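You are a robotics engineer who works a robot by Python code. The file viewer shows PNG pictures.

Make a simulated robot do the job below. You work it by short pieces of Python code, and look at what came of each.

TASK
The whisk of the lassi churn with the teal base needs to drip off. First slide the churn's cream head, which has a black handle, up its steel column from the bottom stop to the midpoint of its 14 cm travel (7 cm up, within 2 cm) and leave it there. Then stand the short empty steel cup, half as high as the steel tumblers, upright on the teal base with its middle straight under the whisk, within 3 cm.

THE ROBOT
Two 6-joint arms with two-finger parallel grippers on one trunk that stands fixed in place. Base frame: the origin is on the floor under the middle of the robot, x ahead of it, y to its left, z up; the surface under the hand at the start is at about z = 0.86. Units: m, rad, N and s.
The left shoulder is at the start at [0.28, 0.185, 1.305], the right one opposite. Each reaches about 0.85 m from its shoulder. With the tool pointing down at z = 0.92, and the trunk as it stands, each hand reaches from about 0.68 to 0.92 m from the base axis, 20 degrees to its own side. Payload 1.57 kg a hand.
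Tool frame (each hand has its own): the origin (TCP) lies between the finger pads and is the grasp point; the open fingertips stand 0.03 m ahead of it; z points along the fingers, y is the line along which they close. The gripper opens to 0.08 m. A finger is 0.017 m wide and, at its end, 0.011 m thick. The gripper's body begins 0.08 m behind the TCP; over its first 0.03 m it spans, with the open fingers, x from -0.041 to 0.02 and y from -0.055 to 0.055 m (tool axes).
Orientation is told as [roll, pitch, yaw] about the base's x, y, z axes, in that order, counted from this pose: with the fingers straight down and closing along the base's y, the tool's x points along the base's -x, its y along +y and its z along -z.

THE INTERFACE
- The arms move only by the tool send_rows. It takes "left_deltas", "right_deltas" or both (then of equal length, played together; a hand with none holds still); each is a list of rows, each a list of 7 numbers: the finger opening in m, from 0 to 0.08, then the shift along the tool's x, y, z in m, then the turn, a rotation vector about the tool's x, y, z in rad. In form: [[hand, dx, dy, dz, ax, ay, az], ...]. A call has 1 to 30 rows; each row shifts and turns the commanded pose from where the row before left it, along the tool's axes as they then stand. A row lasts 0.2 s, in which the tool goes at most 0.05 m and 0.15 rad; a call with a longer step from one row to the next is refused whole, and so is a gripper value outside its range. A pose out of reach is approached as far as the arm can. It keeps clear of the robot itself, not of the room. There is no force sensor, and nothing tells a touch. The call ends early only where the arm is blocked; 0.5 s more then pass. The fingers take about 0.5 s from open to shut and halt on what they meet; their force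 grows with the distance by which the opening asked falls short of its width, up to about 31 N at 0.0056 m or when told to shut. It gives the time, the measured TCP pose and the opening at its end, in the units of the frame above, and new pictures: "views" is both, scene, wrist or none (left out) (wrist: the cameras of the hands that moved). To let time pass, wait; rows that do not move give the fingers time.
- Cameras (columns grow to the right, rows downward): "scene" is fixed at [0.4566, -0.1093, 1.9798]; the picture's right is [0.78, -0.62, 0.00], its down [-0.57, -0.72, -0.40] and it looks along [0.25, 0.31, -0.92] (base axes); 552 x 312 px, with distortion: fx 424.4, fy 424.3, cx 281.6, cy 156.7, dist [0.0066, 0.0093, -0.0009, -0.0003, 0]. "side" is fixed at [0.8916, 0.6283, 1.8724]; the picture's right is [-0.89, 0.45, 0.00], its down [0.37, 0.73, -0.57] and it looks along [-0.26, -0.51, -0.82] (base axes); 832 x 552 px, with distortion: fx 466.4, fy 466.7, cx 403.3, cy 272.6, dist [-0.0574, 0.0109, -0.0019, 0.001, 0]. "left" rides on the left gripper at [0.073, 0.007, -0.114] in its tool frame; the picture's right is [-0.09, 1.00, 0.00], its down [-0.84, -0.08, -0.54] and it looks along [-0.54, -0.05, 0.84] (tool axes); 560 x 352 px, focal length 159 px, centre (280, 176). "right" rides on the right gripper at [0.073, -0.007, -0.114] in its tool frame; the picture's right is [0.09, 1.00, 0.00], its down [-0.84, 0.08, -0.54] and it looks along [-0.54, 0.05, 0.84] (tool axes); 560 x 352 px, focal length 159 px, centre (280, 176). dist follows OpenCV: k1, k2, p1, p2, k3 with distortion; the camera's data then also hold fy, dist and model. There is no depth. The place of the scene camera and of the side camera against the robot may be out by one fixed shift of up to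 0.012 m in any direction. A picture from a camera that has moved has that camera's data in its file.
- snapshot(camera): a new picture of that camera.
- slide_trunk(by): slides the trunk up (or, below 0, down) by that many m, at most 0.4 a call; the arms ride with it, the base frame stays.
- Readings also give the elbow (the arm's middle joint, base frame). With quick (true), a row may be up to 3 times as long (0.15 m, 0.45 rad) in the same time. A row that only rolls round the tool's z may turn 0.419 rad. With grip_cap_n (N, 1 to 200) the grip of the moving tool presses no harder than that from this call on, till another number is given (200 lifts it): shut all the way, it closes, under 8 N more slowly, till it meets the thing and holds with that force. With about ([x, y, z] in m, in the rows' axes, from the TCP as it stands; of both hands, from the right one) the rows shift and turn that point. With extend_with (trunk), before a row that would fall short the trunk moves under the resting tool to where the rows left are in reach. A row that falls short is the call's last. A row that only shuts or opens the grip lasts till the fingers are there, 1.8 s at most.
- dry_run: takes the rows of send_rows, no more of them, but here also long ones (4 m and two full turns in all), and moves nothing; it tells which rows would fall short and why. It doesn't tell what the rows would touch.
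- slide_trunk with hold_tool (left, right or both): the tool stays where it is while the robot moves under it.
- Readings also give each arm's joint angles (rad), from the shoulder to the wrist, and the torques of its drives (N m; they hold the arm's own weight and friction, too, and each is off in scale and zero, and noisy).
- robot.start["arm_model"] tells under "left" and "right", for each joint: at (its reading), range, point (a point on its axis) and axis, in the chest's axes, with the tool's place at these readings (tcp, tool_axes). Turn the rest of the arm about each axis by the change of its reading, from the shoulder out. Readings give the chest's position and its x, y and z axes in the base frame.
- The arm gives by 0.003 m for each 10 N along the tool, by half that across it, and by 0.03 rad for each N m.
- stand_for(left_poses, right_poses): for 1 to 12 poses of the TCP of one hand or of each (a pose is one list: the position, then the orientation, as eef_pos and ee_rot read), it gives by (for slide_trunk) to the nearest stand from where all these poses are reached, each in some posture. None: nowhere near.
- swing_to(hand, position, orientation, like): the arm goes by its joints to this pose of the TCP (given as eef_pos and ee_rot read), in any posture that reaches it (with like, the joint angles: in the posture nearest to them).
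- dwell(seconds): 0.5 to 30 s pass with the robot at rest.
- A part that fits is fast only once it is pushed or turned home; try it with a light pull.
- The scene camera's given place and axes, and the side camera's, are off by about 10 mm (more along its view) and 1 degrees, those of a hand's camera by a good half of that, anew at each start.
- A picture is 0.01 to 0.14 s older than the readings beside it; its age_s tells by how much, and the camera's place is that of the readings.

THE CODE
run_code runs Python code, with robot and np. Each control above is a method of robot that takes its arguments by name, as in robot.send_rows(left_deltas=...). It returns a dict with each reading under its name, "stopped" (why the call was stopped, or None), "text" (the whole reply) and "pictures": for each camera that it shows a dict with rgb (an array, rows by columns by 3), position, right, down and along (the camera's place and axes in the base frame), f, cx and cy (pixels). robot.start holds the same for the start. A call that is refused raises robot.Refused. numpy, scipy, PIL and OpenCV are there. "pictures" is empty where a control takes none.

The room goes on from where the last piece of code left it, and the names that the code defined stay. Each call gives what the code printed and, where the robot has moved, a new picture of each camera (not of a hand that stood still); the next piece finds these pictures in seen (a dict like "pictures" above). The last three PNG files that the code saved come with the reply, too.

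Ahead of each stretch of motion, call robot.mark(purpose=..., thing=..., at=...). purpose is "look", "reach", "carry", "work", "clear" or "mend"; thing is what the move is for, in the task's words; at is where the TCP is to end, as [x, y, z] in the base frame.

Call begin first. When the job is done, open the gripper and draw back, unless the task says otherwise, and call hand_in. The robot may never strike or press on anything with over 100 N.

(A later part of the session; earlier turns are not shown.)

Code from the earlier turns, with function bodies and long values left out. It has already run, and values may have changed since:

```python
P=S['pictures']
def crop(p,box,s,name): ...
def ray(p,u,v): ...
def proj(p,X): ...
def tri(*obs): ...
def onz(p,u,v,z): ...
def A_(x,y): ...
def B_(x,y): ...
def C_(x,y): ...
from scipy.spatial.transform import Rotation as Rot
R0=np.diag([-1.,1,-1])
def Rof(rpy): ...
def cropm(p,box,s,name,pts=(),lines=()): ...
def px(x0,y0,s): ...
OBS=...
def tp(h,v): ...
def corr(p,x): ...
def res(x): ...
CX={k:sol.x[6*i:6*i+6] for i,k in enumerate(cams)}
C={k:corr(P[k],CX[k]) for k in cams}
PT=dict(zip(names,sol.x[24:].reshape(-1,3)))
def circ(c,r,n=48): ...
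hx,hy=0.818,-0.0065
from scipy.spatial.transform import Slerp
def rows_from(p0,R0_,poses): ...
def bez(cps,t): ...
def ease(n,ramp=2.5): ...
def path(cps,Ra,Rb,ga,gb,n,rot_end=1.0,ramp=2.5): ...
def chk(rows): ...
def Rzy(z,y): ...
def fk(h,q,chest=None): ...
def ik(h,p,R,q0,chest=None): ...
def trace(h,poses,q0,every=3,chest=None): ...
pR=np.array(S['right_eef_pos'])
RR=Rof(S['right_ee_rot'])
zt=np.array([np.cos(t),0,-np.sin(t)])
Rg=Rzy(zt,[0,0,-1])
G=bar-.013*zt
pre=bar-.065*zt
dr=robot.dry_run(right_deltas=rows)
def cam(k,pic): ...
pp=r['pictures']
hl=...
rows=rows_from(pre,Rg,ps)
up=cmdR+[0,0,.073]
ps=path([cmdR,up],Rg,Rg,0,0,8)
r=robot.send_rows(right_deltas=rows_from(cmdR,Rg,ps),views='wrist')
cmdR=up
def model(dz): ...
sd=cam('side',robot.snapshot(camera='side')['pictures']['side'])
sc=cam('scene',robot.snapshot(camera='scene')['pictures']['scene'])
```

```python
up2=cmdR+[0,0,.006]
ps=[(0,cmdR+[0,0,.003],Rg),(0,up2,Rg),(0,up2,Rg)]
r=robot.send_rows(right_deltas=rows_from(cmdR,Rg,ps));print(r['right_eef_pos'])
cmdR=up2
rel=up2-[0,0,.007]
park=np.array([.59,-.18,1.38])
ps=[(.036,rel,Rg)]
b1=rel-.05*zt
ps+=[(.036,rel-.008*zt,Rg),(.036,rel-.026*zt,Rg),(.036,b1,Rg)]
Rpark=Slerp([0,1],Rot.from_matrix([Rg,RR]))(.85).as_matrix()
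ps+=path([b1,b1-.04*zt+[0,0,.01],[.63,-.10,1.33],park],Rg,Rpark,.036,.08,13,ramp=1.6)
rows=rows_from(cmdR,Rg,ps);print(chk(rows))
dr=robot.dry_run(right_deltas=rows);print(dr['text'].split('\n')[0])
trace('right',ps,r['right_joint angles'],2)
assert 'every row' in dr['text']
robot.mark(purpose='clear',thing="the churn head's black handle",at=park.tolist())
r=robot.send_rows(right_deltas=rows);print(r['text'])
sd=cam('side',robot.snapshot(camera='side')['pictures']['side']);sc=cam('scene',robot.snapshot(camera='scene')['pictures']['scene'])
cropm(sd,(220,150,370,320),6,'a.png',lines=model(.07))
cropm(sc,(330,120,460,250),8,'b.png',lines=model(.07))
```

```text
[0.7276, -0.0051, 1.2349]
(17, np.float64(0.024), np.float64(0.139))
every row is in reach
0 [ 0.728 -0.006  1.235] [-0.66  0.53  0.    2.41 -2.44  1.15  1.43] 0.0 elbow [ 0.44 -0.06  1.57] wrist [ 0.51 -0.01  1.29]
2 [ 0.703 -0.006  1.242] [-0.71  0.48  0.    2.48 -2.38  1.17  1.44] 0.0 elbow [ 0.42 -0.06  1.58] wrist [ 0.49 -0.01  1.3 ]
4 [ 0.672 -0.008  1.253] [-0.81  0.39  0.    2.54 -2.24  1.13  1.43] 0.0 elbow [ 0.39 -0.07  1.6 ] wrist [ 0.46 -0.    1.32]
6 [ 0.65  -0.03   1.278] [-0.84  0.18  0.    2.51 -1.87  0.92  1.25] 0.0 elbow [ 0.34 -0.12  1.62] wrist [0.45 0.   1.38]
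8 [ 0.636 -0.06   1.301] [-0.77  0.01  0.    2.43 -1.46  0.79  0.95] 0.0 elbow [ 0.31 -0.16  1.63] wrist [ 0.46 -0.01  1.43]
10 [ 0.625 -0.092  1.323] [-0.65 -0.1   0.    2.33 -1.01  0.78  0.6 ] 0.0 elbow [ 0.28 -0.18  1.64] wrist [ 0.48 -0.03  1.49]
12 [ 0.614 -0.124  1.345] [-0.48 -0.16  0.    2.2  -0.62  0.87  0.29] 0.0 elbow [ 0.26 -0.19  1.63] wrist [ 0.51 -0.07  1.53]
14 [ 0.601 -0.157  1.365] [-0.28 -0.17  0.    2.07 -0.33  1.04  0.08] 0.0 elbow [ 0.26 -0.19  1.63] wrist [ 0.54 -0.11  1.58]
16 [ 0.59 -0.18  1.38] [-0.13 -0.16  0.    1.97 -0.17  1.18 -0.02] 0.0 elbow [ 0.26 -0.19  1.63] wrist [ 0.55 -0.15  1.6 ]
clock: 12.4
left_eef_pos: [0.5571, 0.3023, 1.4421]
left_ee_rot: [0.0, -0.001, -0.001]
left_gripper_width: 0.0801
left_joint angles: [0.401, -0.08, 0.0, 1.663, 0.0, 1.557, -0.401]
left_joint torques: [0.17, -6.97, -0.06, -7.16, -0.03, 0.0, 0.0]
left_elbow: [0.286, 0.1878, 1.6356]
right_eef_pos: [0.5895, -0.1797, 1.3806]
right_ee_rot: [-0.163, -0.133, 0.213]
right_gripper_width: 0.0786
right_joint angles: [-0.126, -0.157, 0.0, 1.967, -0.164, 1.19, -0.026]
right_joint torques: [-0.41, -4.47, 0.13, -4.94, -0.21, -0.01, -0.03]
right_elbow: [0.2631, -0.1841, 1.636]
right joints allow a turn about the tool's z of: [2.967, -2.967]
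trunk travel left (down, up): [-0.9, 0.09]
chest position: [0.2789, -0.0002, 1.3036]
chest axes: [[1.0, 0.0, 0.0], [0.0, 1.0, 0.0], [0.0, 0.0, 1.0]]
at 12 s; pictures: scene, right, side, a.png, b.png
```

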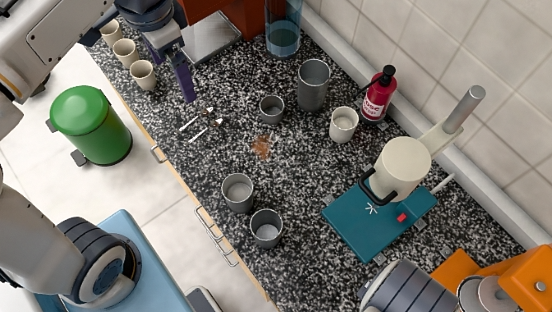

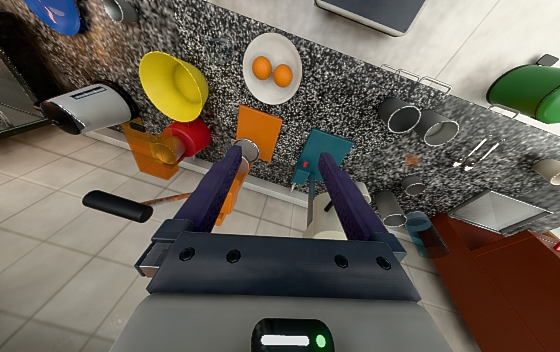

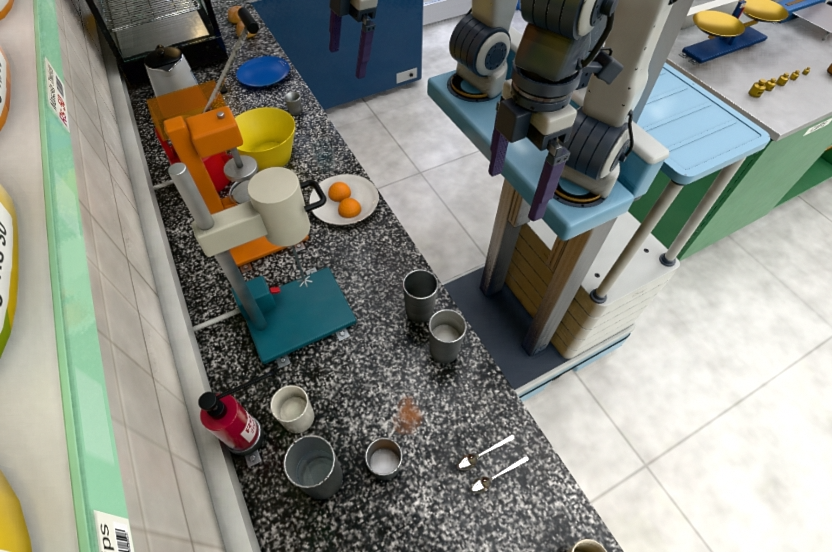

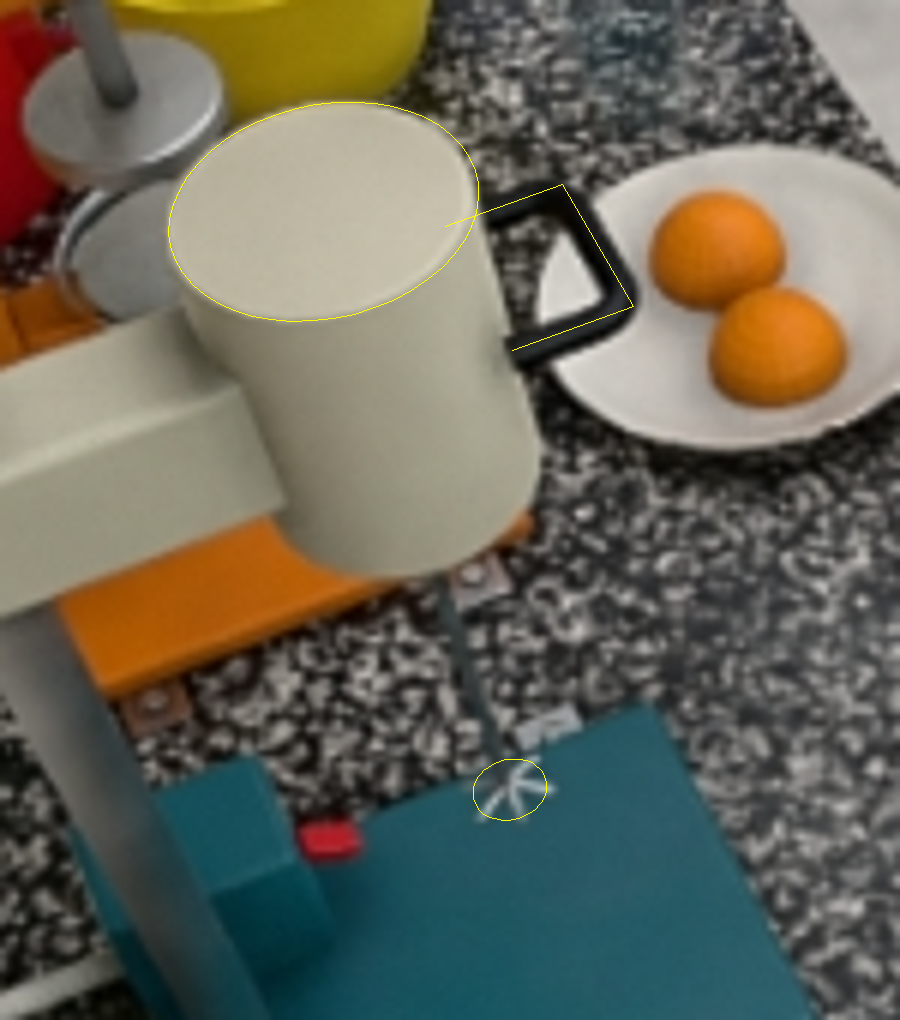

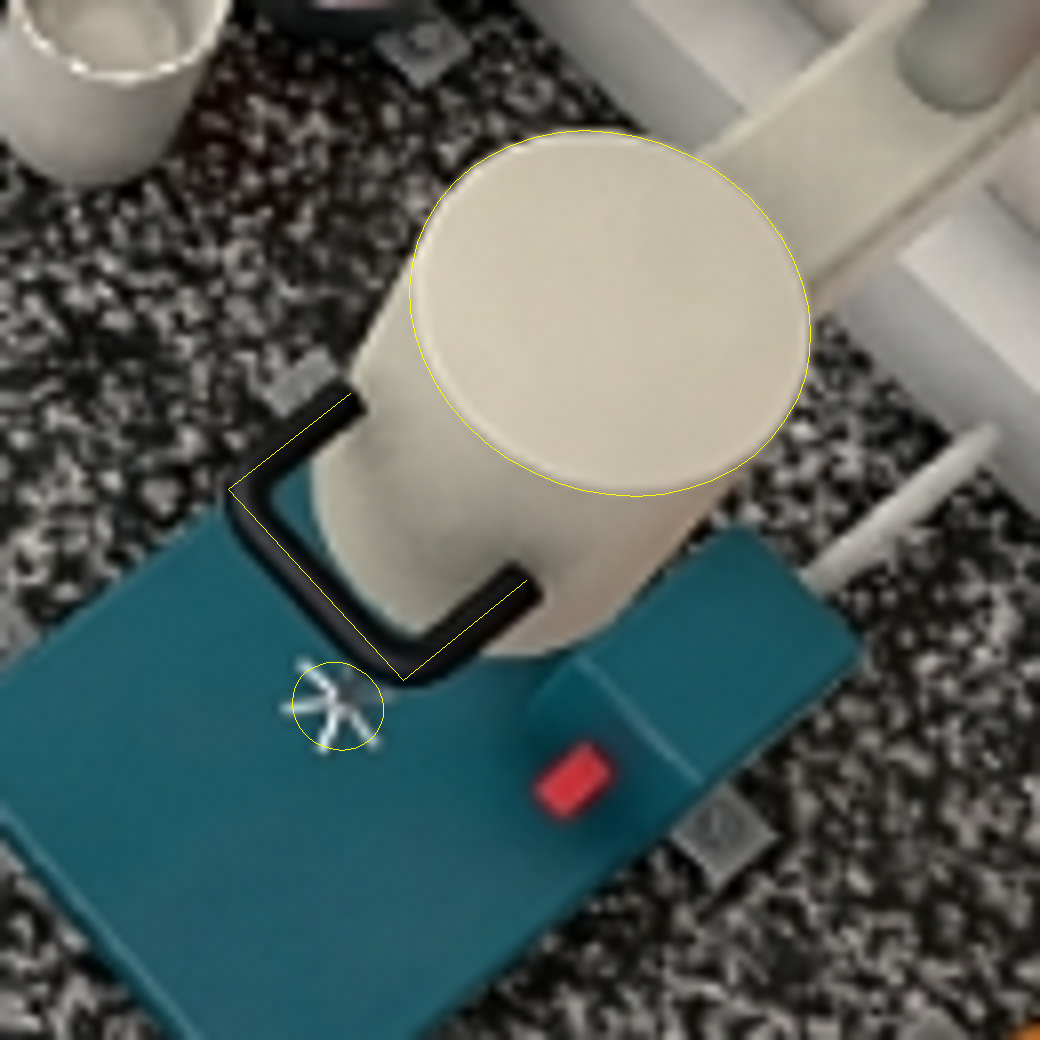

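```python
pL=np.array(r['left_eef_pos']);RL=Rof(r['left_ee_rot']);qL=r['left_joint angles']
th=np.radians(43);zc=np.array([np.sin(th),0,-np.cos(th)]);Rc=Rzy(zc,[0,1,0])
cupc=np.array([.822,.4066,.893])
Gc=cupc-.008*zc;preC=Gc-.075*zc
psA=path([pL,[.66,.37,1.22],preC-.10*zc,preC],RL,Rc,.08,.08,16,rot_end=.9)
psB=path([preC,Gc],Rc,Rc,.08,.08,5)
Tg=Gc+np.array([.817-.822,-.006-.4066,.016])
psC=path([Gc,Gc+[0,0,.07],Gc+[.01,-.2,.05],Tg+[0,.02,.03],Tg],Rc,Rc,.08,.08,9)
print(chk(rows_from(pL,RL,psA)))
print(robot.dry_run(left_deltas=rows_from(pL,RL,psA+psB+psC))['text'])
trace('left',psA+psB+psC,qL,2)
cropm(sd,(480,0,680,160),5,'a.png',pts=[pL+RL@np.array([.073,.007,-.114]),pL+RL@np.array([.103,.007,-.114]),pL+RL@np.array([.073,.007,-.144]),pL+RL@np.array([.073,.037,-.114])])
```

```text
(16, np.float64(0.0383), np.float64(0.059))
left hand would fall short: row 25, 26, 27, 28, 29, 30 (row 25: joint 6 at its end (1 is at the shoulder); short by 0.063 m and 0.017 rad; another posture of the arm reaches the last pose; with extend_with the robot looks for a place from which the rows are in reach)
0 [0.562 0.306 1.43 ] [ 0.41 -0.08  0.    1.7   0.01  1.5  -0.41] 0.0 elbow [0.29 0.19 1.64] wrist [0.56 0.31 1.66]
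2 [0.588 0.323 1.371] [ 0.46 -0.04  0.    1.87  0.06  1.2  -0.48] 0.0 elbow [0.3  0.2  1.63] wrist [0.56 0.32 1.59]
4 [0.616 0.342 1.302] [ 0.51  0.05  0.    2.03  0.15  0.86 -0.6 ] 0.0 elbow [0.32 0.21 1.63] wrist [0.56 0.34 1.52]
6 [0.642 0.36  1.232] [ 0.55  0.19  0.    2.15  0.38  0.52 -0.86] 0.0 elbow [0.36 0.24 1.62] wrist [0.56 0.36 1.44]
8 [0.667 0.376 1.162] [ 0.59  0.4   0.    2.2   1.1   0.29 -1.62] 0.0 elbow [0.41 0.28 1.59] wrist [0.56 0.38 1.36]
10 [0.693 0.39  1.091] [ 0.62  0.66  0.    2.17  2.07  0.38 -2.64] 0.0 elbow [0.47 0.32 1.54] wrist [0.57 0.39 1.28]
12 [0.723 0.401 1.021] [ 0.63  0.93  0.    2.06  2.38  0.59 -2.97] 0.0 elbow [0.51 0.35 1.47] wrist [0.58 0.4  1.19]
14 [0.757 0.406 0.964] [ 0.6   1.14  0.    1.86  2.43  0.63 -3.  ] 0.0 elbow [0.54 0.36 1.41] wrist [0.6  0.41 1.13]
16 [0.771 0.407 0.948] [ 0.58  1.19  0.    1.78  2.43  0.61 -2.98] 0.0 elbow [0.55 0.36 1.39] wrist [0.62 0.41 1.11]
18 [0.799 0.407 0.918] [ 0.54  1.3   0.    1.61  2.42  0.57 -2.92] 0.0 elbow [0.56 0.35 1.36] wrist [0.65 0.41 1.08]
20 [0.817 0.407 0.899] [ 0.52  1.37  0.    1.5   2.4   0.53 -2.87] 0.0 elbow [0.57 0.35 1.33] wrist [0.66 0.41 1.06]
22 [0.818 0.359 0.938] [ 0.42  1.24  0.    1.68  2.58  0.55 -2.97] 0.0 elbow [0.57 0.32 1.38] wrist [0.66 0.36 1.1 ]
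24 [0.819 0.238 0.948] [ 0.13  1.18  0.    1.84  2.98  0.63 -3.11] 0.0 elbow [0.59 0.23 1.4 ] wrist [0.67 0.24 1.11]
26 [0.817 0.117 0.942] [-0.18  1.2   0.    1.83  3.35  0.63 -3.18] 0.0 elbow [0.59 0.13 1.39] wrist [0.66 0.12 1.11]
28 [0.812 0.012 0.926] [-0.43  1.27  0.    1.68  3.69  0.58 -3.29] 0.0 elbow [0.58 0.05 1.37] wrist [0.66 0.01 1.09]
29 [ 0.812 -0.006  0.915] [-0.47  1.31  0.    1.62  3.76  0.57 -3.32] 0.0 elbow [0.57 0.04 1.36] wrist [ 0.66 -0.01  1.08]
at 12 s; pictures: scene, side, a.png
```

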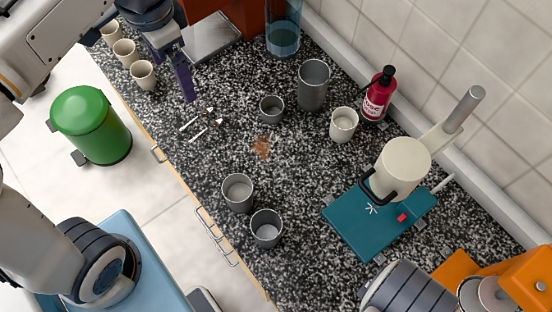

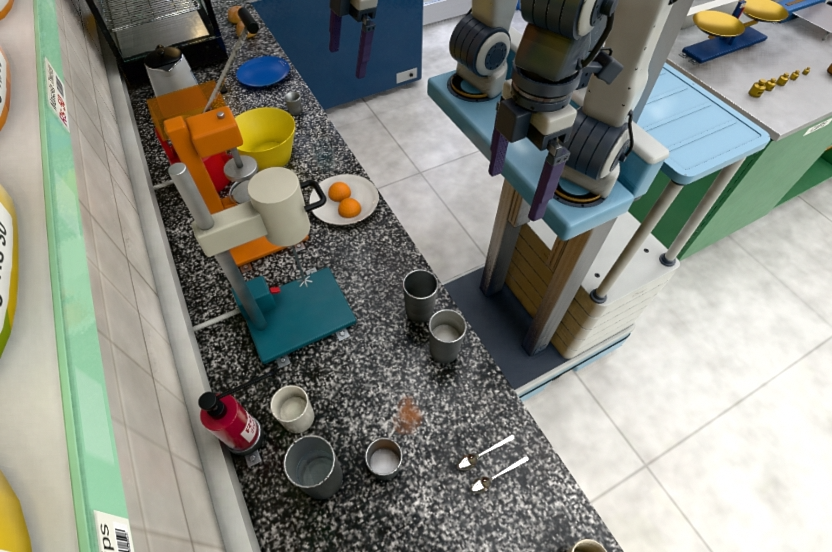

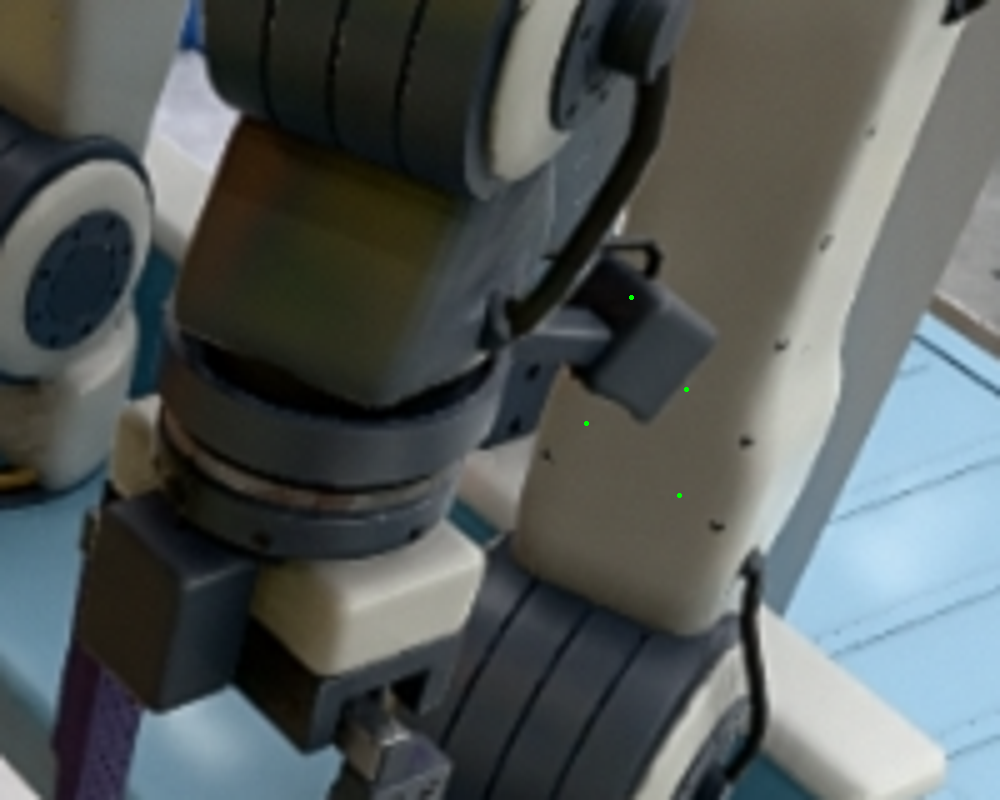

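```python
def Rty(th,yaw):
    z=np.array([np.sin(th)*np.cos(yaw),np.sin(th)*np.sin(yaw),-np.cos(th)])
    return Rzy(z,[-np.sin(yaw),np.cos(yaw),0])
def rpy(R): return Rot.from_matrix(R@R0.T).as_euler('xyz')
yw=np.radians(20)
Rc=Rty(th,yw);zc=Rc[:,2]
Gc=cupc-.008*zc;preC=Gc-.08*zc
qpre,e=ik('left',preC,Rc,[.4,1.2,0,1.8,0,-.5,0]);print(qpre.round(3),e,rpy(Rc),preC)
for u in np.linspace(0,1,11):
    q=np.array(qL)*(1-u)+qpre*u;p,R,pts=fk('left',q);print(round(u,1),p.round(3),(p+.03*R[:,2]).round(3),R[:,2].round(2),pts[3].round(2))
Rp=Rty(th,0.)
Tg=np.array([.817,-.006,.893+.016])-.008*Rp[:,2]
psB=path([preC,Gc],Rc,Rc,.08,.08,5)
psC=path([Gc,Gc+[0,0,.07],Gc+[.01,-.2,.05],Tg+[0,.02,.03],Tg],Rc,Rp,.08,.08,12,rot_end=.7)
trace('left',psB+psC,qpre,2)
```

```text
[ 0.409  1.141  0.     1.922 -0.066 -0.673  0.008] 1.446629458973835e-09 [ 0.         -0.75049158  0.34906585] [0.76560354 0.38607337 0.95735913]
0.0 [0.558 0.303 1.442] [0.558 0.303 1.412] [ 0.  0. -1.] [0.29 0.19 1.64]
0.1 [0.611 0.328 1.396] [0.613 0.329 1.366] [ 0.07  0.04 -1.  ] [0.33 0.21 1.63]
0.2 [0.658 0.349 1.346] [0.662 0.351 1.317] [ 0.13  0.07 -0.99] [0.36 0.22 1.62]
0.3 [0.697 0.367 1.294] [0.703 0.37  1.265] [ 0.2   0.1  -0.97] [0.4  0.24 1.61]
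0.4 [0.729 0.382 1.241] [0.737 0.386 1.213] [ 0.27  0.13 -0.95] [0.43 0.25 1.59]
0.5 [0.754 0.392 1.188] [0.764 0.397 1.16 ] [ 0.33  0.16 -0.93] [0.46 0.26 1.57]
0.6 [0.771 0.399 1.136] [0.783 0.404 1.109] [ 0.4   0.18 -0.9 ] [0.49 0.28 1.54]
0.7 [0.78  0.401 1.086] [0.794 0.407 1.06 ] [ 0.46  0.2  -0.86] [0.51 0.29 1.51]
0.8 [0.782 0.4   1.038] [0.798 0.406 1.014] [ 0.52  0.21 -0.82] [0.54 0.3  1.48]
0.9 [0.777 0.394 0.995] [0.795 0.401 0.972] [ 0.58  0.22 -0.78] [0.55 0.3  1.45]
1.0 [0.766 0.386 0.957] [0.785 0.393 0.935] [ 0.64  0.23 -0.73] [0.57 0.31 1.41]
0 [0.771 0.388 0.951] [ 0.41  1.16  0.    1.89 -0.07 -0.66  0.01] 0.0 elbow [0.57 0.31 1.4 ] wrist [0.63 0.34 1.12]
2 [0.799 0.398 0.919] [ 0.4   1.28  0.    1.7  -0.07 -0.59  0.02] 0.0 elbow [0.58 0.31 1.37] wrist [0.66 0.35 1.08]
4 [0.817 0.405 0.899] [ 0.4   1.36  0.    1.57 -0.07 -0.53  0.02] 0.0 elbow [0.58 0.31 1.34] wrist [0.67 0.35 1.06]
6 [0.818 0.376 0.932] [ 0.36  1.25  0.    1.69 -0.08 -0.55  0.02] 0.0 elbow [0.58 0.3  1.37] wrist [0.67 0.33 1.1 ]
8 [0.819 0.292 0.947] [ 0.19  1.19  0.    1.81  0.   -0.6  -0.  ] 0.0 elbow [0.59 0.25 1.39] wrist [0.67 0.26 1.11]
10 [0.819 0.207 0.948] [ 0.01  1.18  0.    1.85  0.1  -0.64 -0.02] 0.0 elbow [0.6  0.19 1.4 ] wrist [0.67 0.19 1.11]
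12 [0.817 0.121 0.943] [-0.17  1.19  0.    1.83  0.2  -0.63 -0.03] 0.0 elbow [0.59 0.13 1.39] wrist [0.66 0.12 1.11]
14 [0.814 0.037 0.932] [-0.37  1.24  0.    1.73  0.46 -0.59 -0.11] 0.0 elbow [0.58 0.07 1.38] wrist [0.66 0.04 1.1 ]
16 [ 0.812 -0.006  0.915] [-0.47  1.31  0.    1.62  0.61 -0.56 -0.18] 0.0 elbow [0.57 0.04 1.36] wrist [ 0.66 -0.01  1.08]
at 12 s; pictures: none, as the robot has not moved
```

```python
robot.mark(purpose='reach',thing='the short empty steel cup',at=Gc.tolist())
r=robot.swing_to(hand='left',position=preC.tolist(),orientation=rpy(Rc).tolist(),like=qpre.tolist());print(r['text'])
lp=robot.snapshot(camera='left')['pictures']['left']
sd=cam('side',robot.snapshot(camera='side')['pictures']['side'])
Lc=[circ([.822,.4066,.915],.035),circ([.822,.4066,.86],.032)]
pL=np.array(r['left_eef_pos']);RL=Rof(r['left_ee_rot'])
ft=[pL+RL@np.array([x,y,.03]) for x in(-.0085,.0085) for y in(-.04,.04)]
cropm(lp,(200,70,360,220),6,'a.png',pts=ft,lines=Lc)
cropm(sd,(330,380,470,510),7,'b.png',pts=ft,lines=Lc)
```

```text
clock: 15.8
left_eef_pos: [0.7661, 0.3858, 0.9569]
left_ee_rot: [-0.001, -0.752, 0.351]
left_gripper_width: 0.0801
left_joint angles: [0.41, 1.141, 0.0, 1.922, -0.068, -0.674, 0.009]
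left_joint torques: [0.25, -18.82, -0.07, -2.24, -0.03, -0.74, 0.02]
left_elbow: [0.5687, 0.3096, 1.4116]
right_eef_pos: [0.5895, -0.1797, 1.3803]
right_ee_rot: [-0.167, -0.132, 0.212]
right_gripper_width: 0.0786
right_joint angles: [-0.127, -0.157, 0.0, 1.967, -0.168, 1.19, -0.023]
right_joint torques: [-0.34, -4.89, 0.17, -5.1, -0.21, -0.1, -0.06]
right_elbow: [0.2631, -0.1841, 1.636]
trunk travel left (down, up): [-0.9, 0.09]
chest position: [0.279, -0.0003, 1.3036]
chest axes: [[1.0, 0.0, -0.0001], [0.0, 1.0, 0.0], [0.0001, 0.0, 1.0]]
at 16 s; pictures: scene, left, side, a.png, b.png
```

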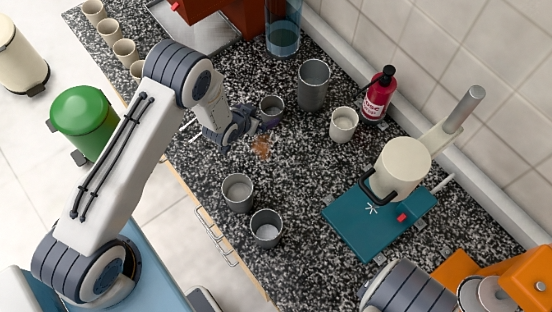

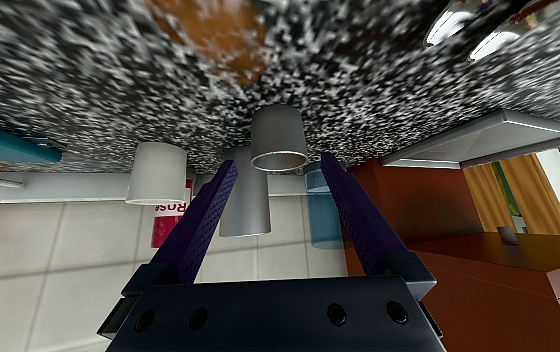

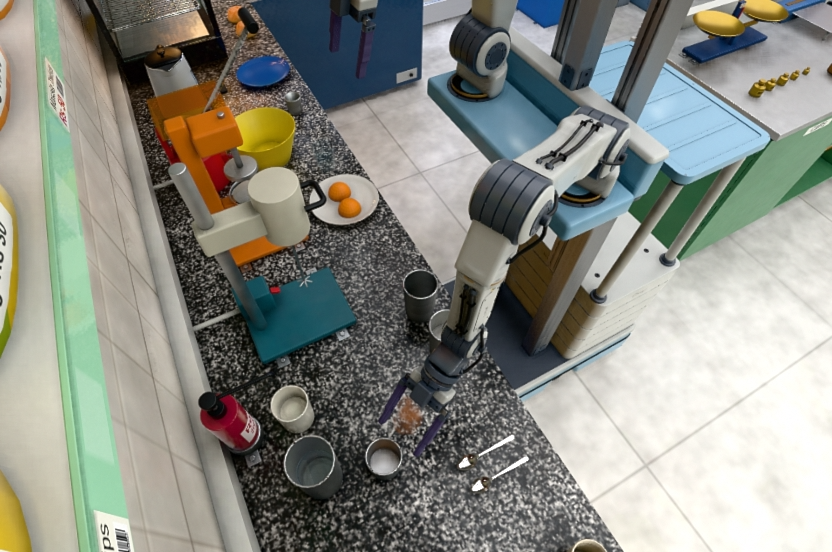

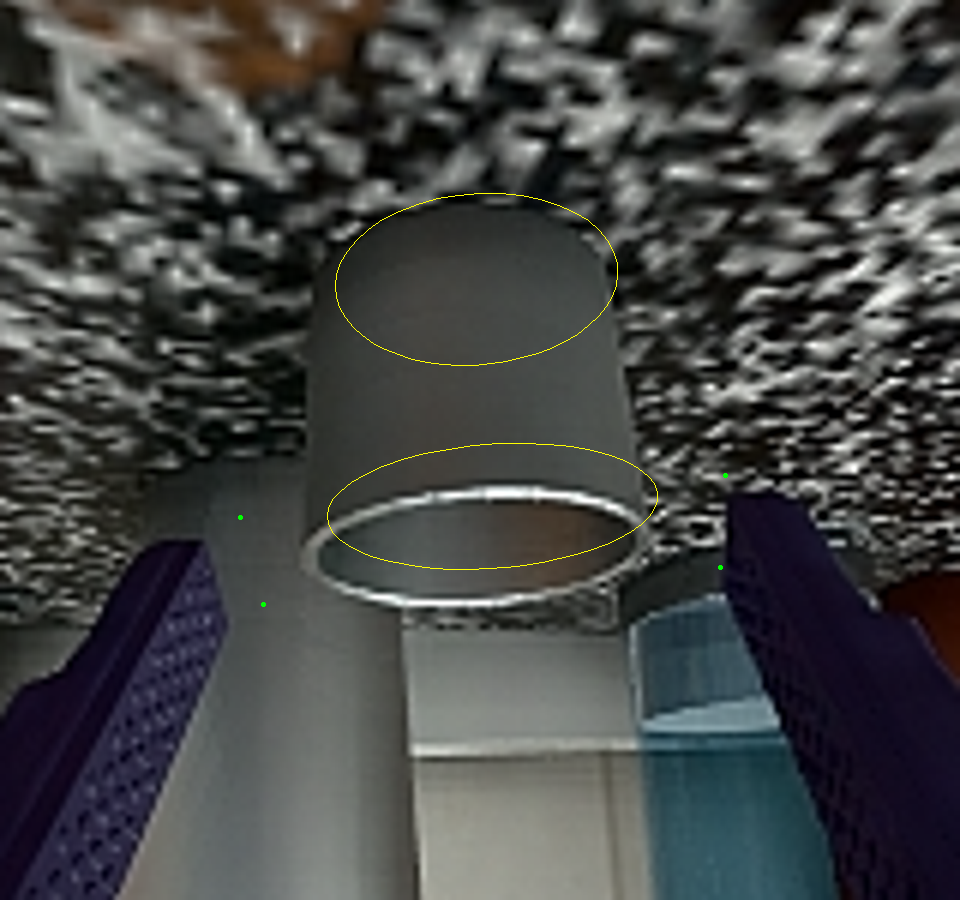

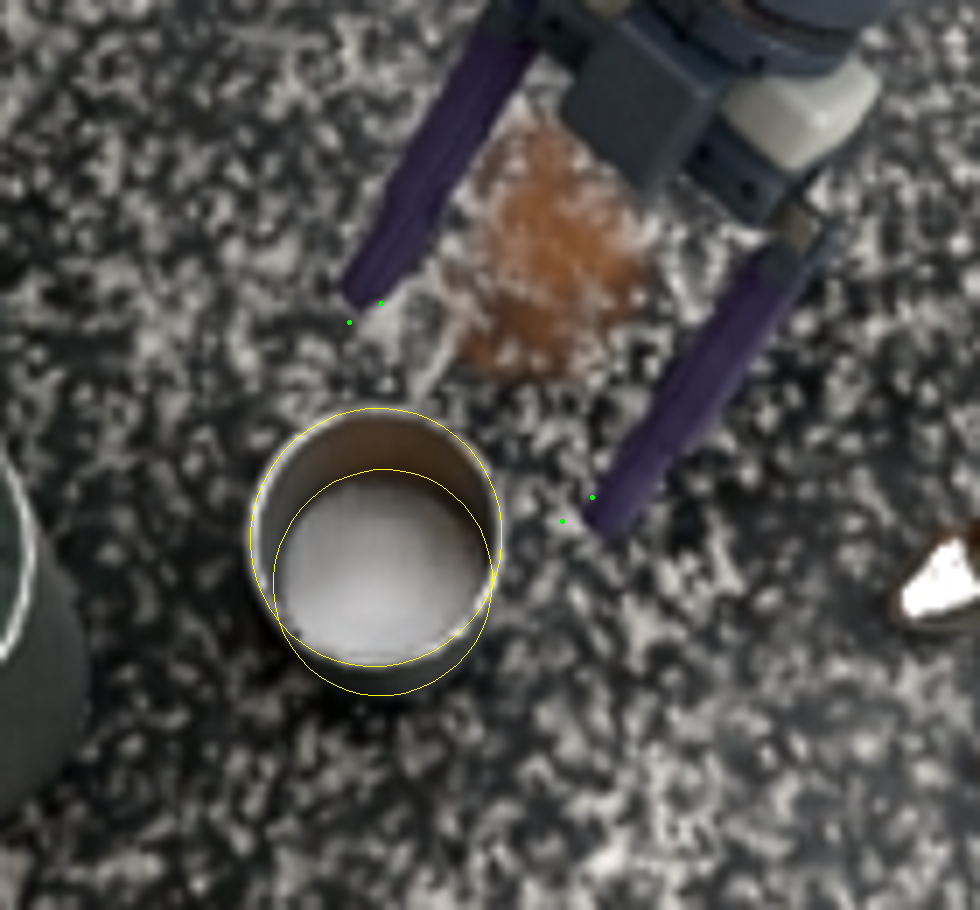

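```python
Gc=Gc+[0,0,.001]
ps=path([preC,Gc],Rc,Rc,.08,.08,6,ramp=2)
ps+=[(.08,Gc,Rc),(.055,Gc,Rc)]
r=robot.send_rows(left_deltas=rows_from(preC,Rc,ps),views='wrist');print(r['text'])
lp=r['pictures']['left']
sd=cam('side',robot.snapshot(camera='side')['pictures']['side'])
cropm(lp,(180,50,380,240),5,'a.png',lines=Lc)
cropm(sd,(330,380,470,510),7,'b.png',lines=Lc)
```

```text
clock: 17.9
left_eef_pos: [0.8161, 0.406, 0.9012]
left_ee_rot: [-0.001, -0.751, 0.349]
left_gripper_width: 0.0682
left_joint angles: [0.405, 1.349, 0.0, 1.571, -0.075, -0.531, 0.024]
left_joint torques: [0.11, -20.28, -0.09, -3.02, 0.08, -0.56, -0.02]
left_elbow: [0.5819, 0.313, 1.3422]
right_eef_pos: [0.5895, -0.1797, 1.3803]
right_ee_rot: [-0.167, -0.132, 0.212]
right_gripper_width: 0.0786
right_joint angles: [-0.127, -0.157, 0.0, 1.967, -0.168, 1.19, -0.023]
right_joint torques: [-0.32, -4.93, 0.15, -5.07, -0.2, -0.12, -0.06]
right_elbow: [0.2631, -0.1841, 1.636]
left joints allow a turn about the tool's z of: [2.967, -2.967]
trunk travel left (down, up): [-0.9, 0.09]
chest position: [0.279, -0.0003, 1.3036]
chest axes: [[1.0, 0.0, 0.0], [0.0, 1.0, 0.0], [0.0, 0.0, 1.0]]
at 18 s; pictures: scene, left, side, a.png, b.png
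```

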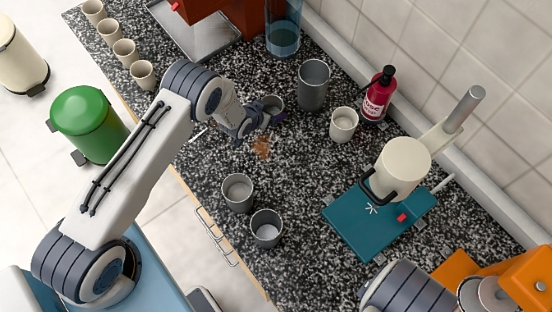

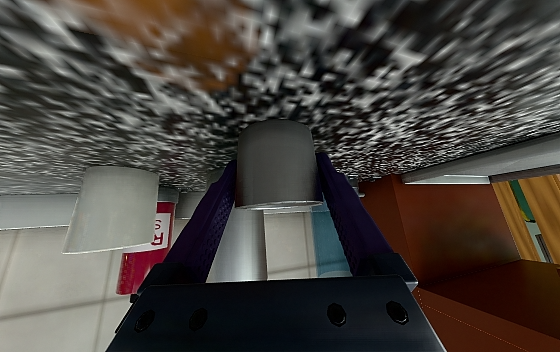

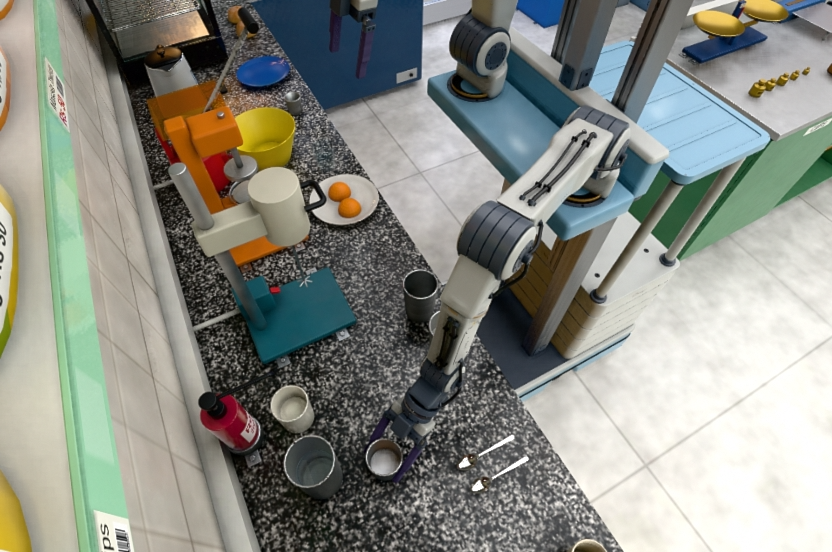

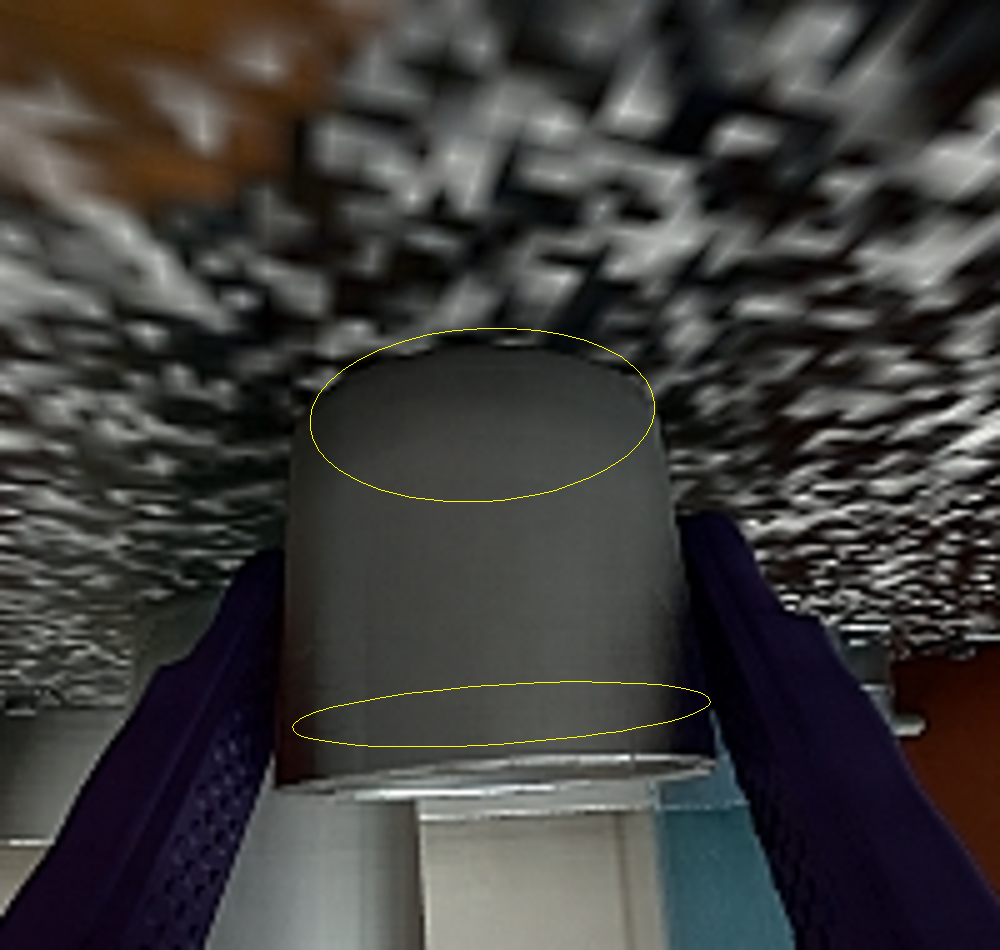

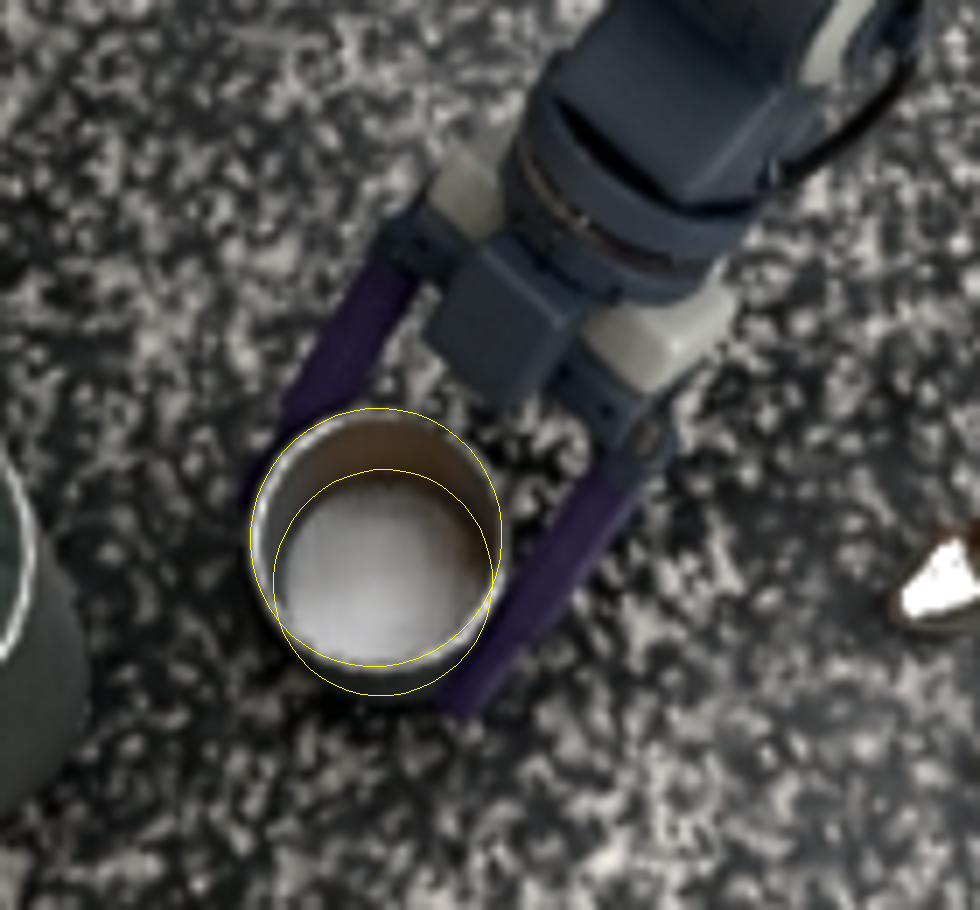

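```python
rp=pp['right']
cropm(rp,(350,50,500,200),7,'a.png',pts=[PT['whisk'],PT['FL'],PT['FR'],PT['BL'],PT['FR']*[1,1,0]+[0,0,.86],PT['FL']*[1,1,0]+[0,0,.86],PT['sFR'],PT['red']])
print(tri((rp,386.5,125.5),(C['side'],*OBS['whisk']['side']),(C['scene'],*OBS['whisk']['scene'])))
cropm(C['side'],(320,300,370,350),16,'b.png',pts=[PT['FL'],PT['FL']*[1,1,0]+[0,0,.86],PT['sFL']])
cropm(r['pictures']['left'] if False else P['left'],(190,130,260,200),10,'c.png',pts=[PT['FL'],PT['FR']])
```

```text
(array([ 0.8161, -0.0066,  0.9114]), [0.0069, 0.0035, 0.005])
at 18 s; pictures: a.png, b.png, c.png
```

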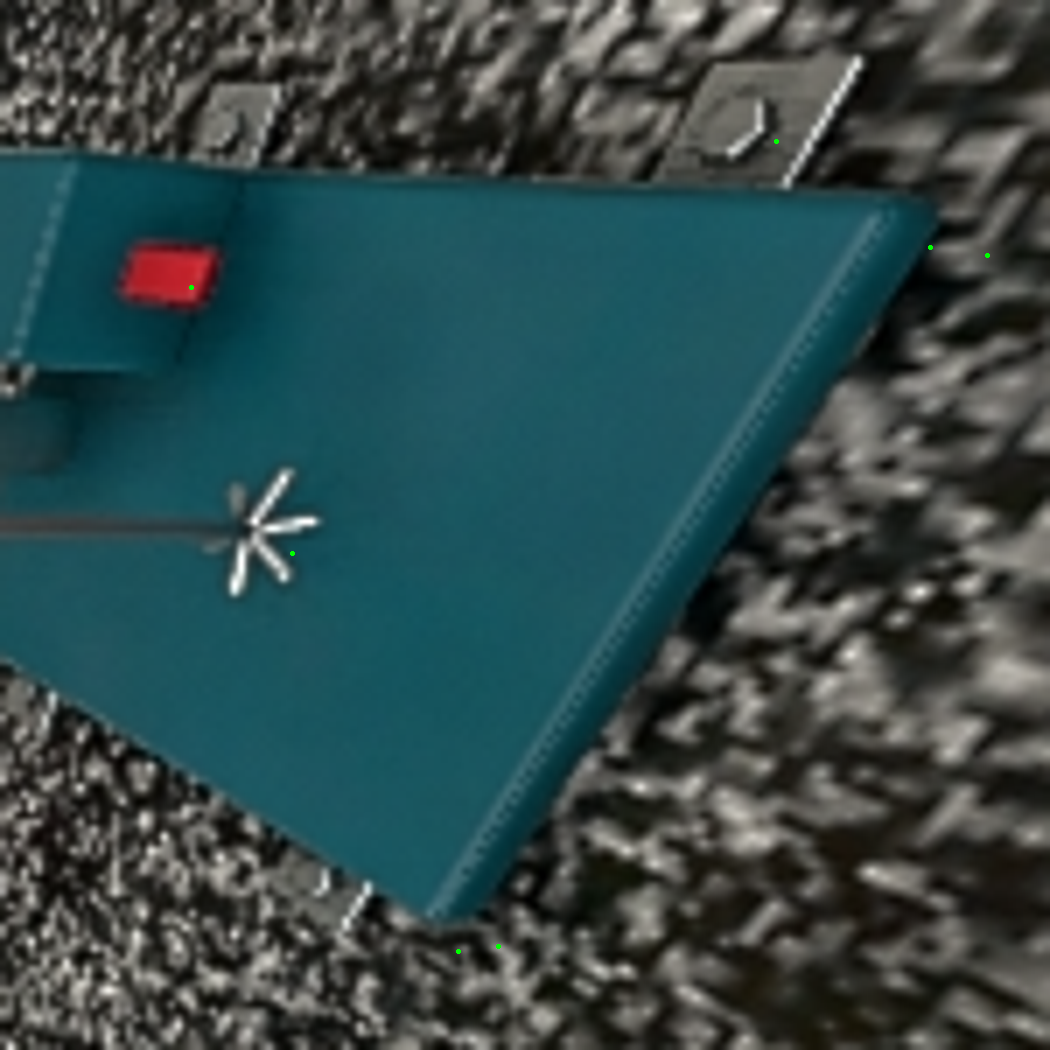

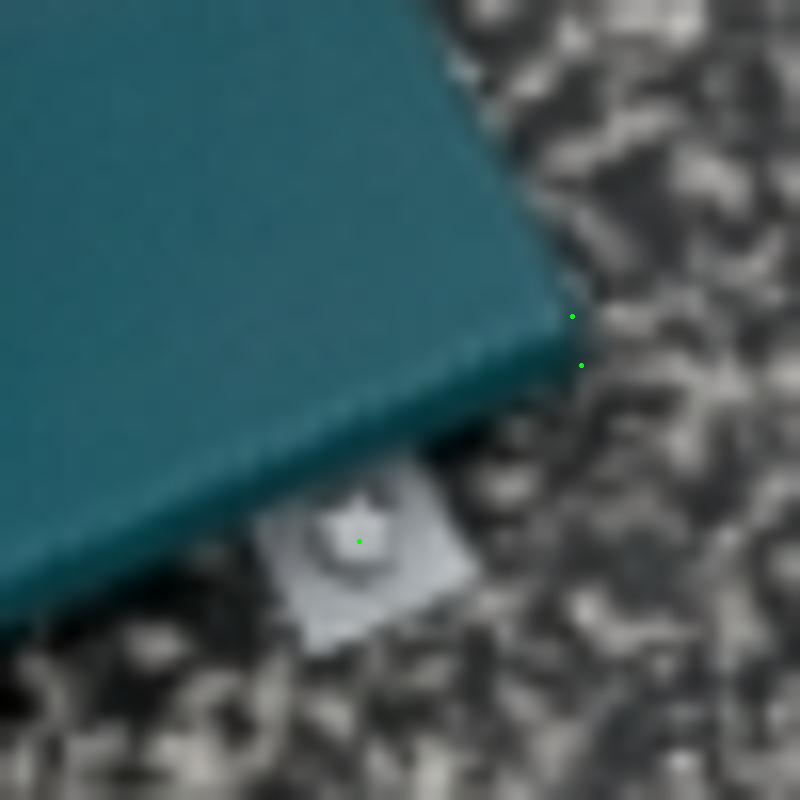

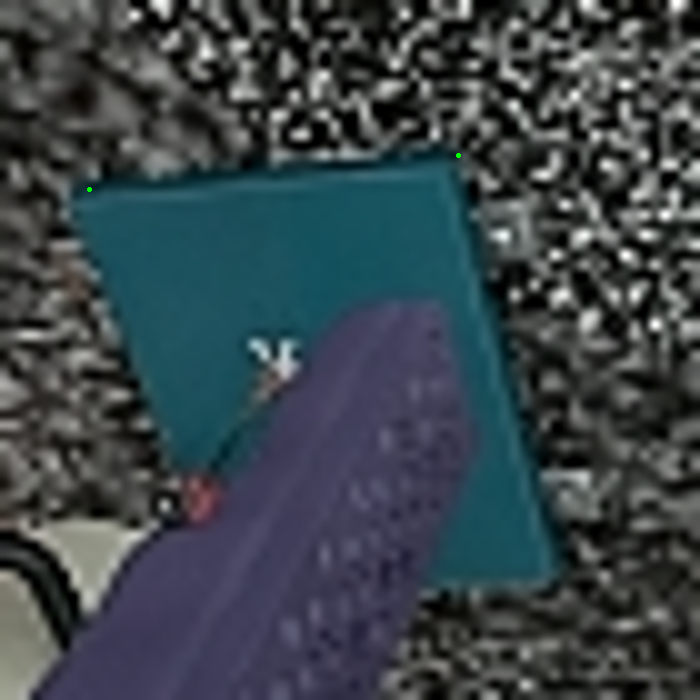

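```python
off=Rc.T@(np.array([.8215,.4075,Gc[2]-.006])-Gc)
Tc=np.array([.817,-.0065,Gc[2]-.006+.020])
Tg=Tc-Rp@off
hov=Tg+[0,0,.008]
cps=[Gc,Gc+[0,0,.075],Gc+[.004,-.13,.05],np.array([Tg[0]+.006,.1,Gc[2]+.04]),Tg+[0,0.01,.018],hov]
ps=path(cps,Rc,Rp,.055,.055,18,rot_end=.7,ramp=3.5)
for g,p,R in ps: print(p.round(3),round(p[2]-Gc[2],3),'cam',(p+R@np.array([.073,.007,-.114])).round(3))
rows=rows_from(Gc,Rc,ps);print(chk(rows),Tg)
dr=robot.dry_run(left_deltas=rows);print(dr['text'].split('\n')[0])
assert 'every row' in dr['text']
```

```text
[0.817 0.404 0.908] 0.008 cam [0.691 0.367 0.942]
[0.817 0.398 0.923] 0.023 cam [0.69  0.363 0.957]
[0.817 0.378 0.937] 0.037 cam [0.69  0.347 0.971]
[0.818 0.351 0.945] 0.045 cam [0.689 0.324 0.978]
[0.818 0.323 0.948] 0.048 cam [0.689 0.3   0.982]
[0.818 0.295 0.949] 0.049 cam [0.688 0.276 0.983]
[0.818 0.266 0.949] 0.049 cam [0.688 0.252 0.983]
[0.818 0.238 0.949] 0.049 cam [0.687 0.228 0.982]
[0.818 0.21  0.947] 0.047 cam [0.686 0.204 0.981]
[0.817 0.182 0.946] 0.046 cam [0.686 0.18  0.979]
[0.817 0.153 0.944] 0.044 cam [0.685 0.156 0.978]
[0.816 0.125 0.942] 0.043 cam [0.685 0.132 0.976]
[0.815 0.097 0.941] 0.041 cam [0.684 0.104 0.974]
[0.815 0.069 0.939] 0.039 cam [0.683 0.076 0.972]
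[0.814 0.04  0.936] 0.036 cam [0.682 0.047 0.97 ]
[0.813 0.016 0.934] 0.034 cam [0.682 0.023 0.967]
[0.812 0.    0.931] 0.031 cam [0.681 0.007 0.965]
[ 0.812 -0.008  0.928] 0.028 cam [ 0.681 -0.001  0.961]
(18, np.float64(0.0283), np.float64(0.032)) [ 0.81170604 -0.00751673  0.91985083]
every row is in reach
at 18 s; pictures: scene, side
```

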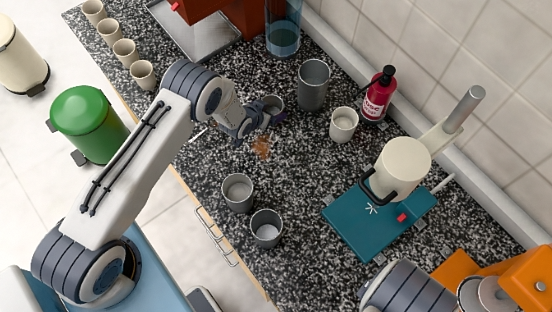

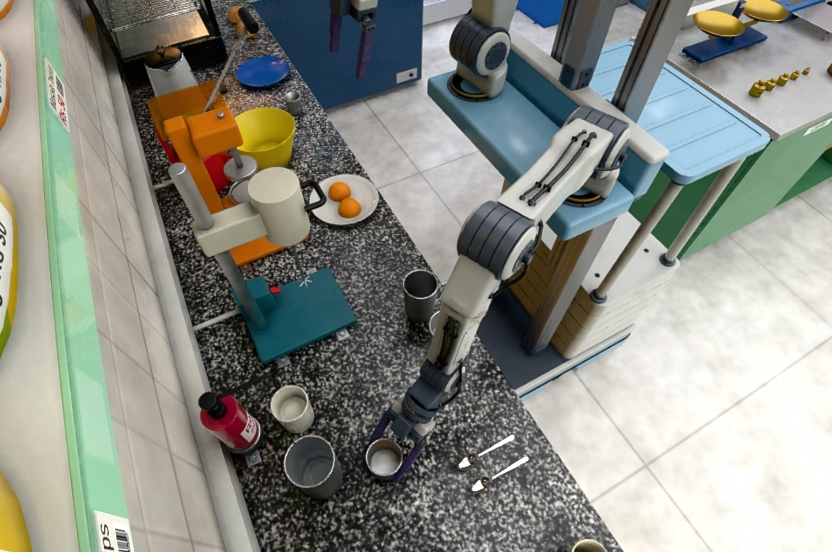

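```python
cps=[Gc,Gc+[0,0,.075],Gc+[.02,-.13,.05],np.array([Tg[0]+.03,.1,Gc[2]+.04]),Tg+[0,0.01,.017],hov]
ps=path(cps,Rc,Rp,.055,.055,18,rot_end=.7,ramp=3.5)
rows=rows_from(Gc,Rc,ps)
robot.mark(purpose='carry',thing='the short empty steel cup',at=Tg.tolist())
r=robot.send_rows(left_deltas=rows,views='wrist');print(r['text'])
lp=r['pictures']['left']
sd=cam('side',robot.snapshot(camera='side')['pictures']['side']);sc=cam('scene',robot.snapshot(camera='scene')['pictures']['scene'])
Lt=[circ([.817,-.0065,.945],.035),circ([.817,-.0065,.888],.033)]
cropm(lp,(160,40,400,280),4,'a.png')
cropm(sd,(260,240,380,350),8,'b.png',lines=Lt)
cropm(sc,(320,160,420,260),8,'c.png',lines=Lt)
```

```text
clock: 22.0
left_eef_pos: [0.8132, -0.0081, 0.9279]
left_ee_rot: [0.005, -0.753, 0.001]
left_gripper_width: 0.0682
left_joint angles: [-0.475, 1.271, 0.0, 1.641, 0.641, -0.557, -0.204]
left_joint torques: [-0.17, -20.76, 0.11, -4.09, -0.07, -0.67, -0.01]
left_elbow: [0.5708, 0.0382, 1.3694]
right_eef_pos: [0.5895, -0.1798, 1.3803]
right_ee_rot: [-0.167, -0.132, 0.212]
right_gripper_width: 0.0786
right_joint angles: [-0.127, -0.157, 0.0, 1.967, -0.168, 1.19, -0.023]
right_joint torques: [-0.23, -5.11, 0.16, -5.07, -0.17, -0.12, -0.07]
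right_elbow: [0.2631, -0.1841, 1.636]
left joints allow a turn about the tool's z of: [2.793, -3.142]
trunk travel left (down, up): [-0.9, 0.09]
chest position: [0.279, -0.0004, 1.3036]
chest axes: [[1.0, 0.0, -0.0001], [0.0, 1.0, 0.0001], [0.0001, -0.0001, 1.0]]
at 22 s; pictures: scene, left, side, a.png, b.png, c.png
```

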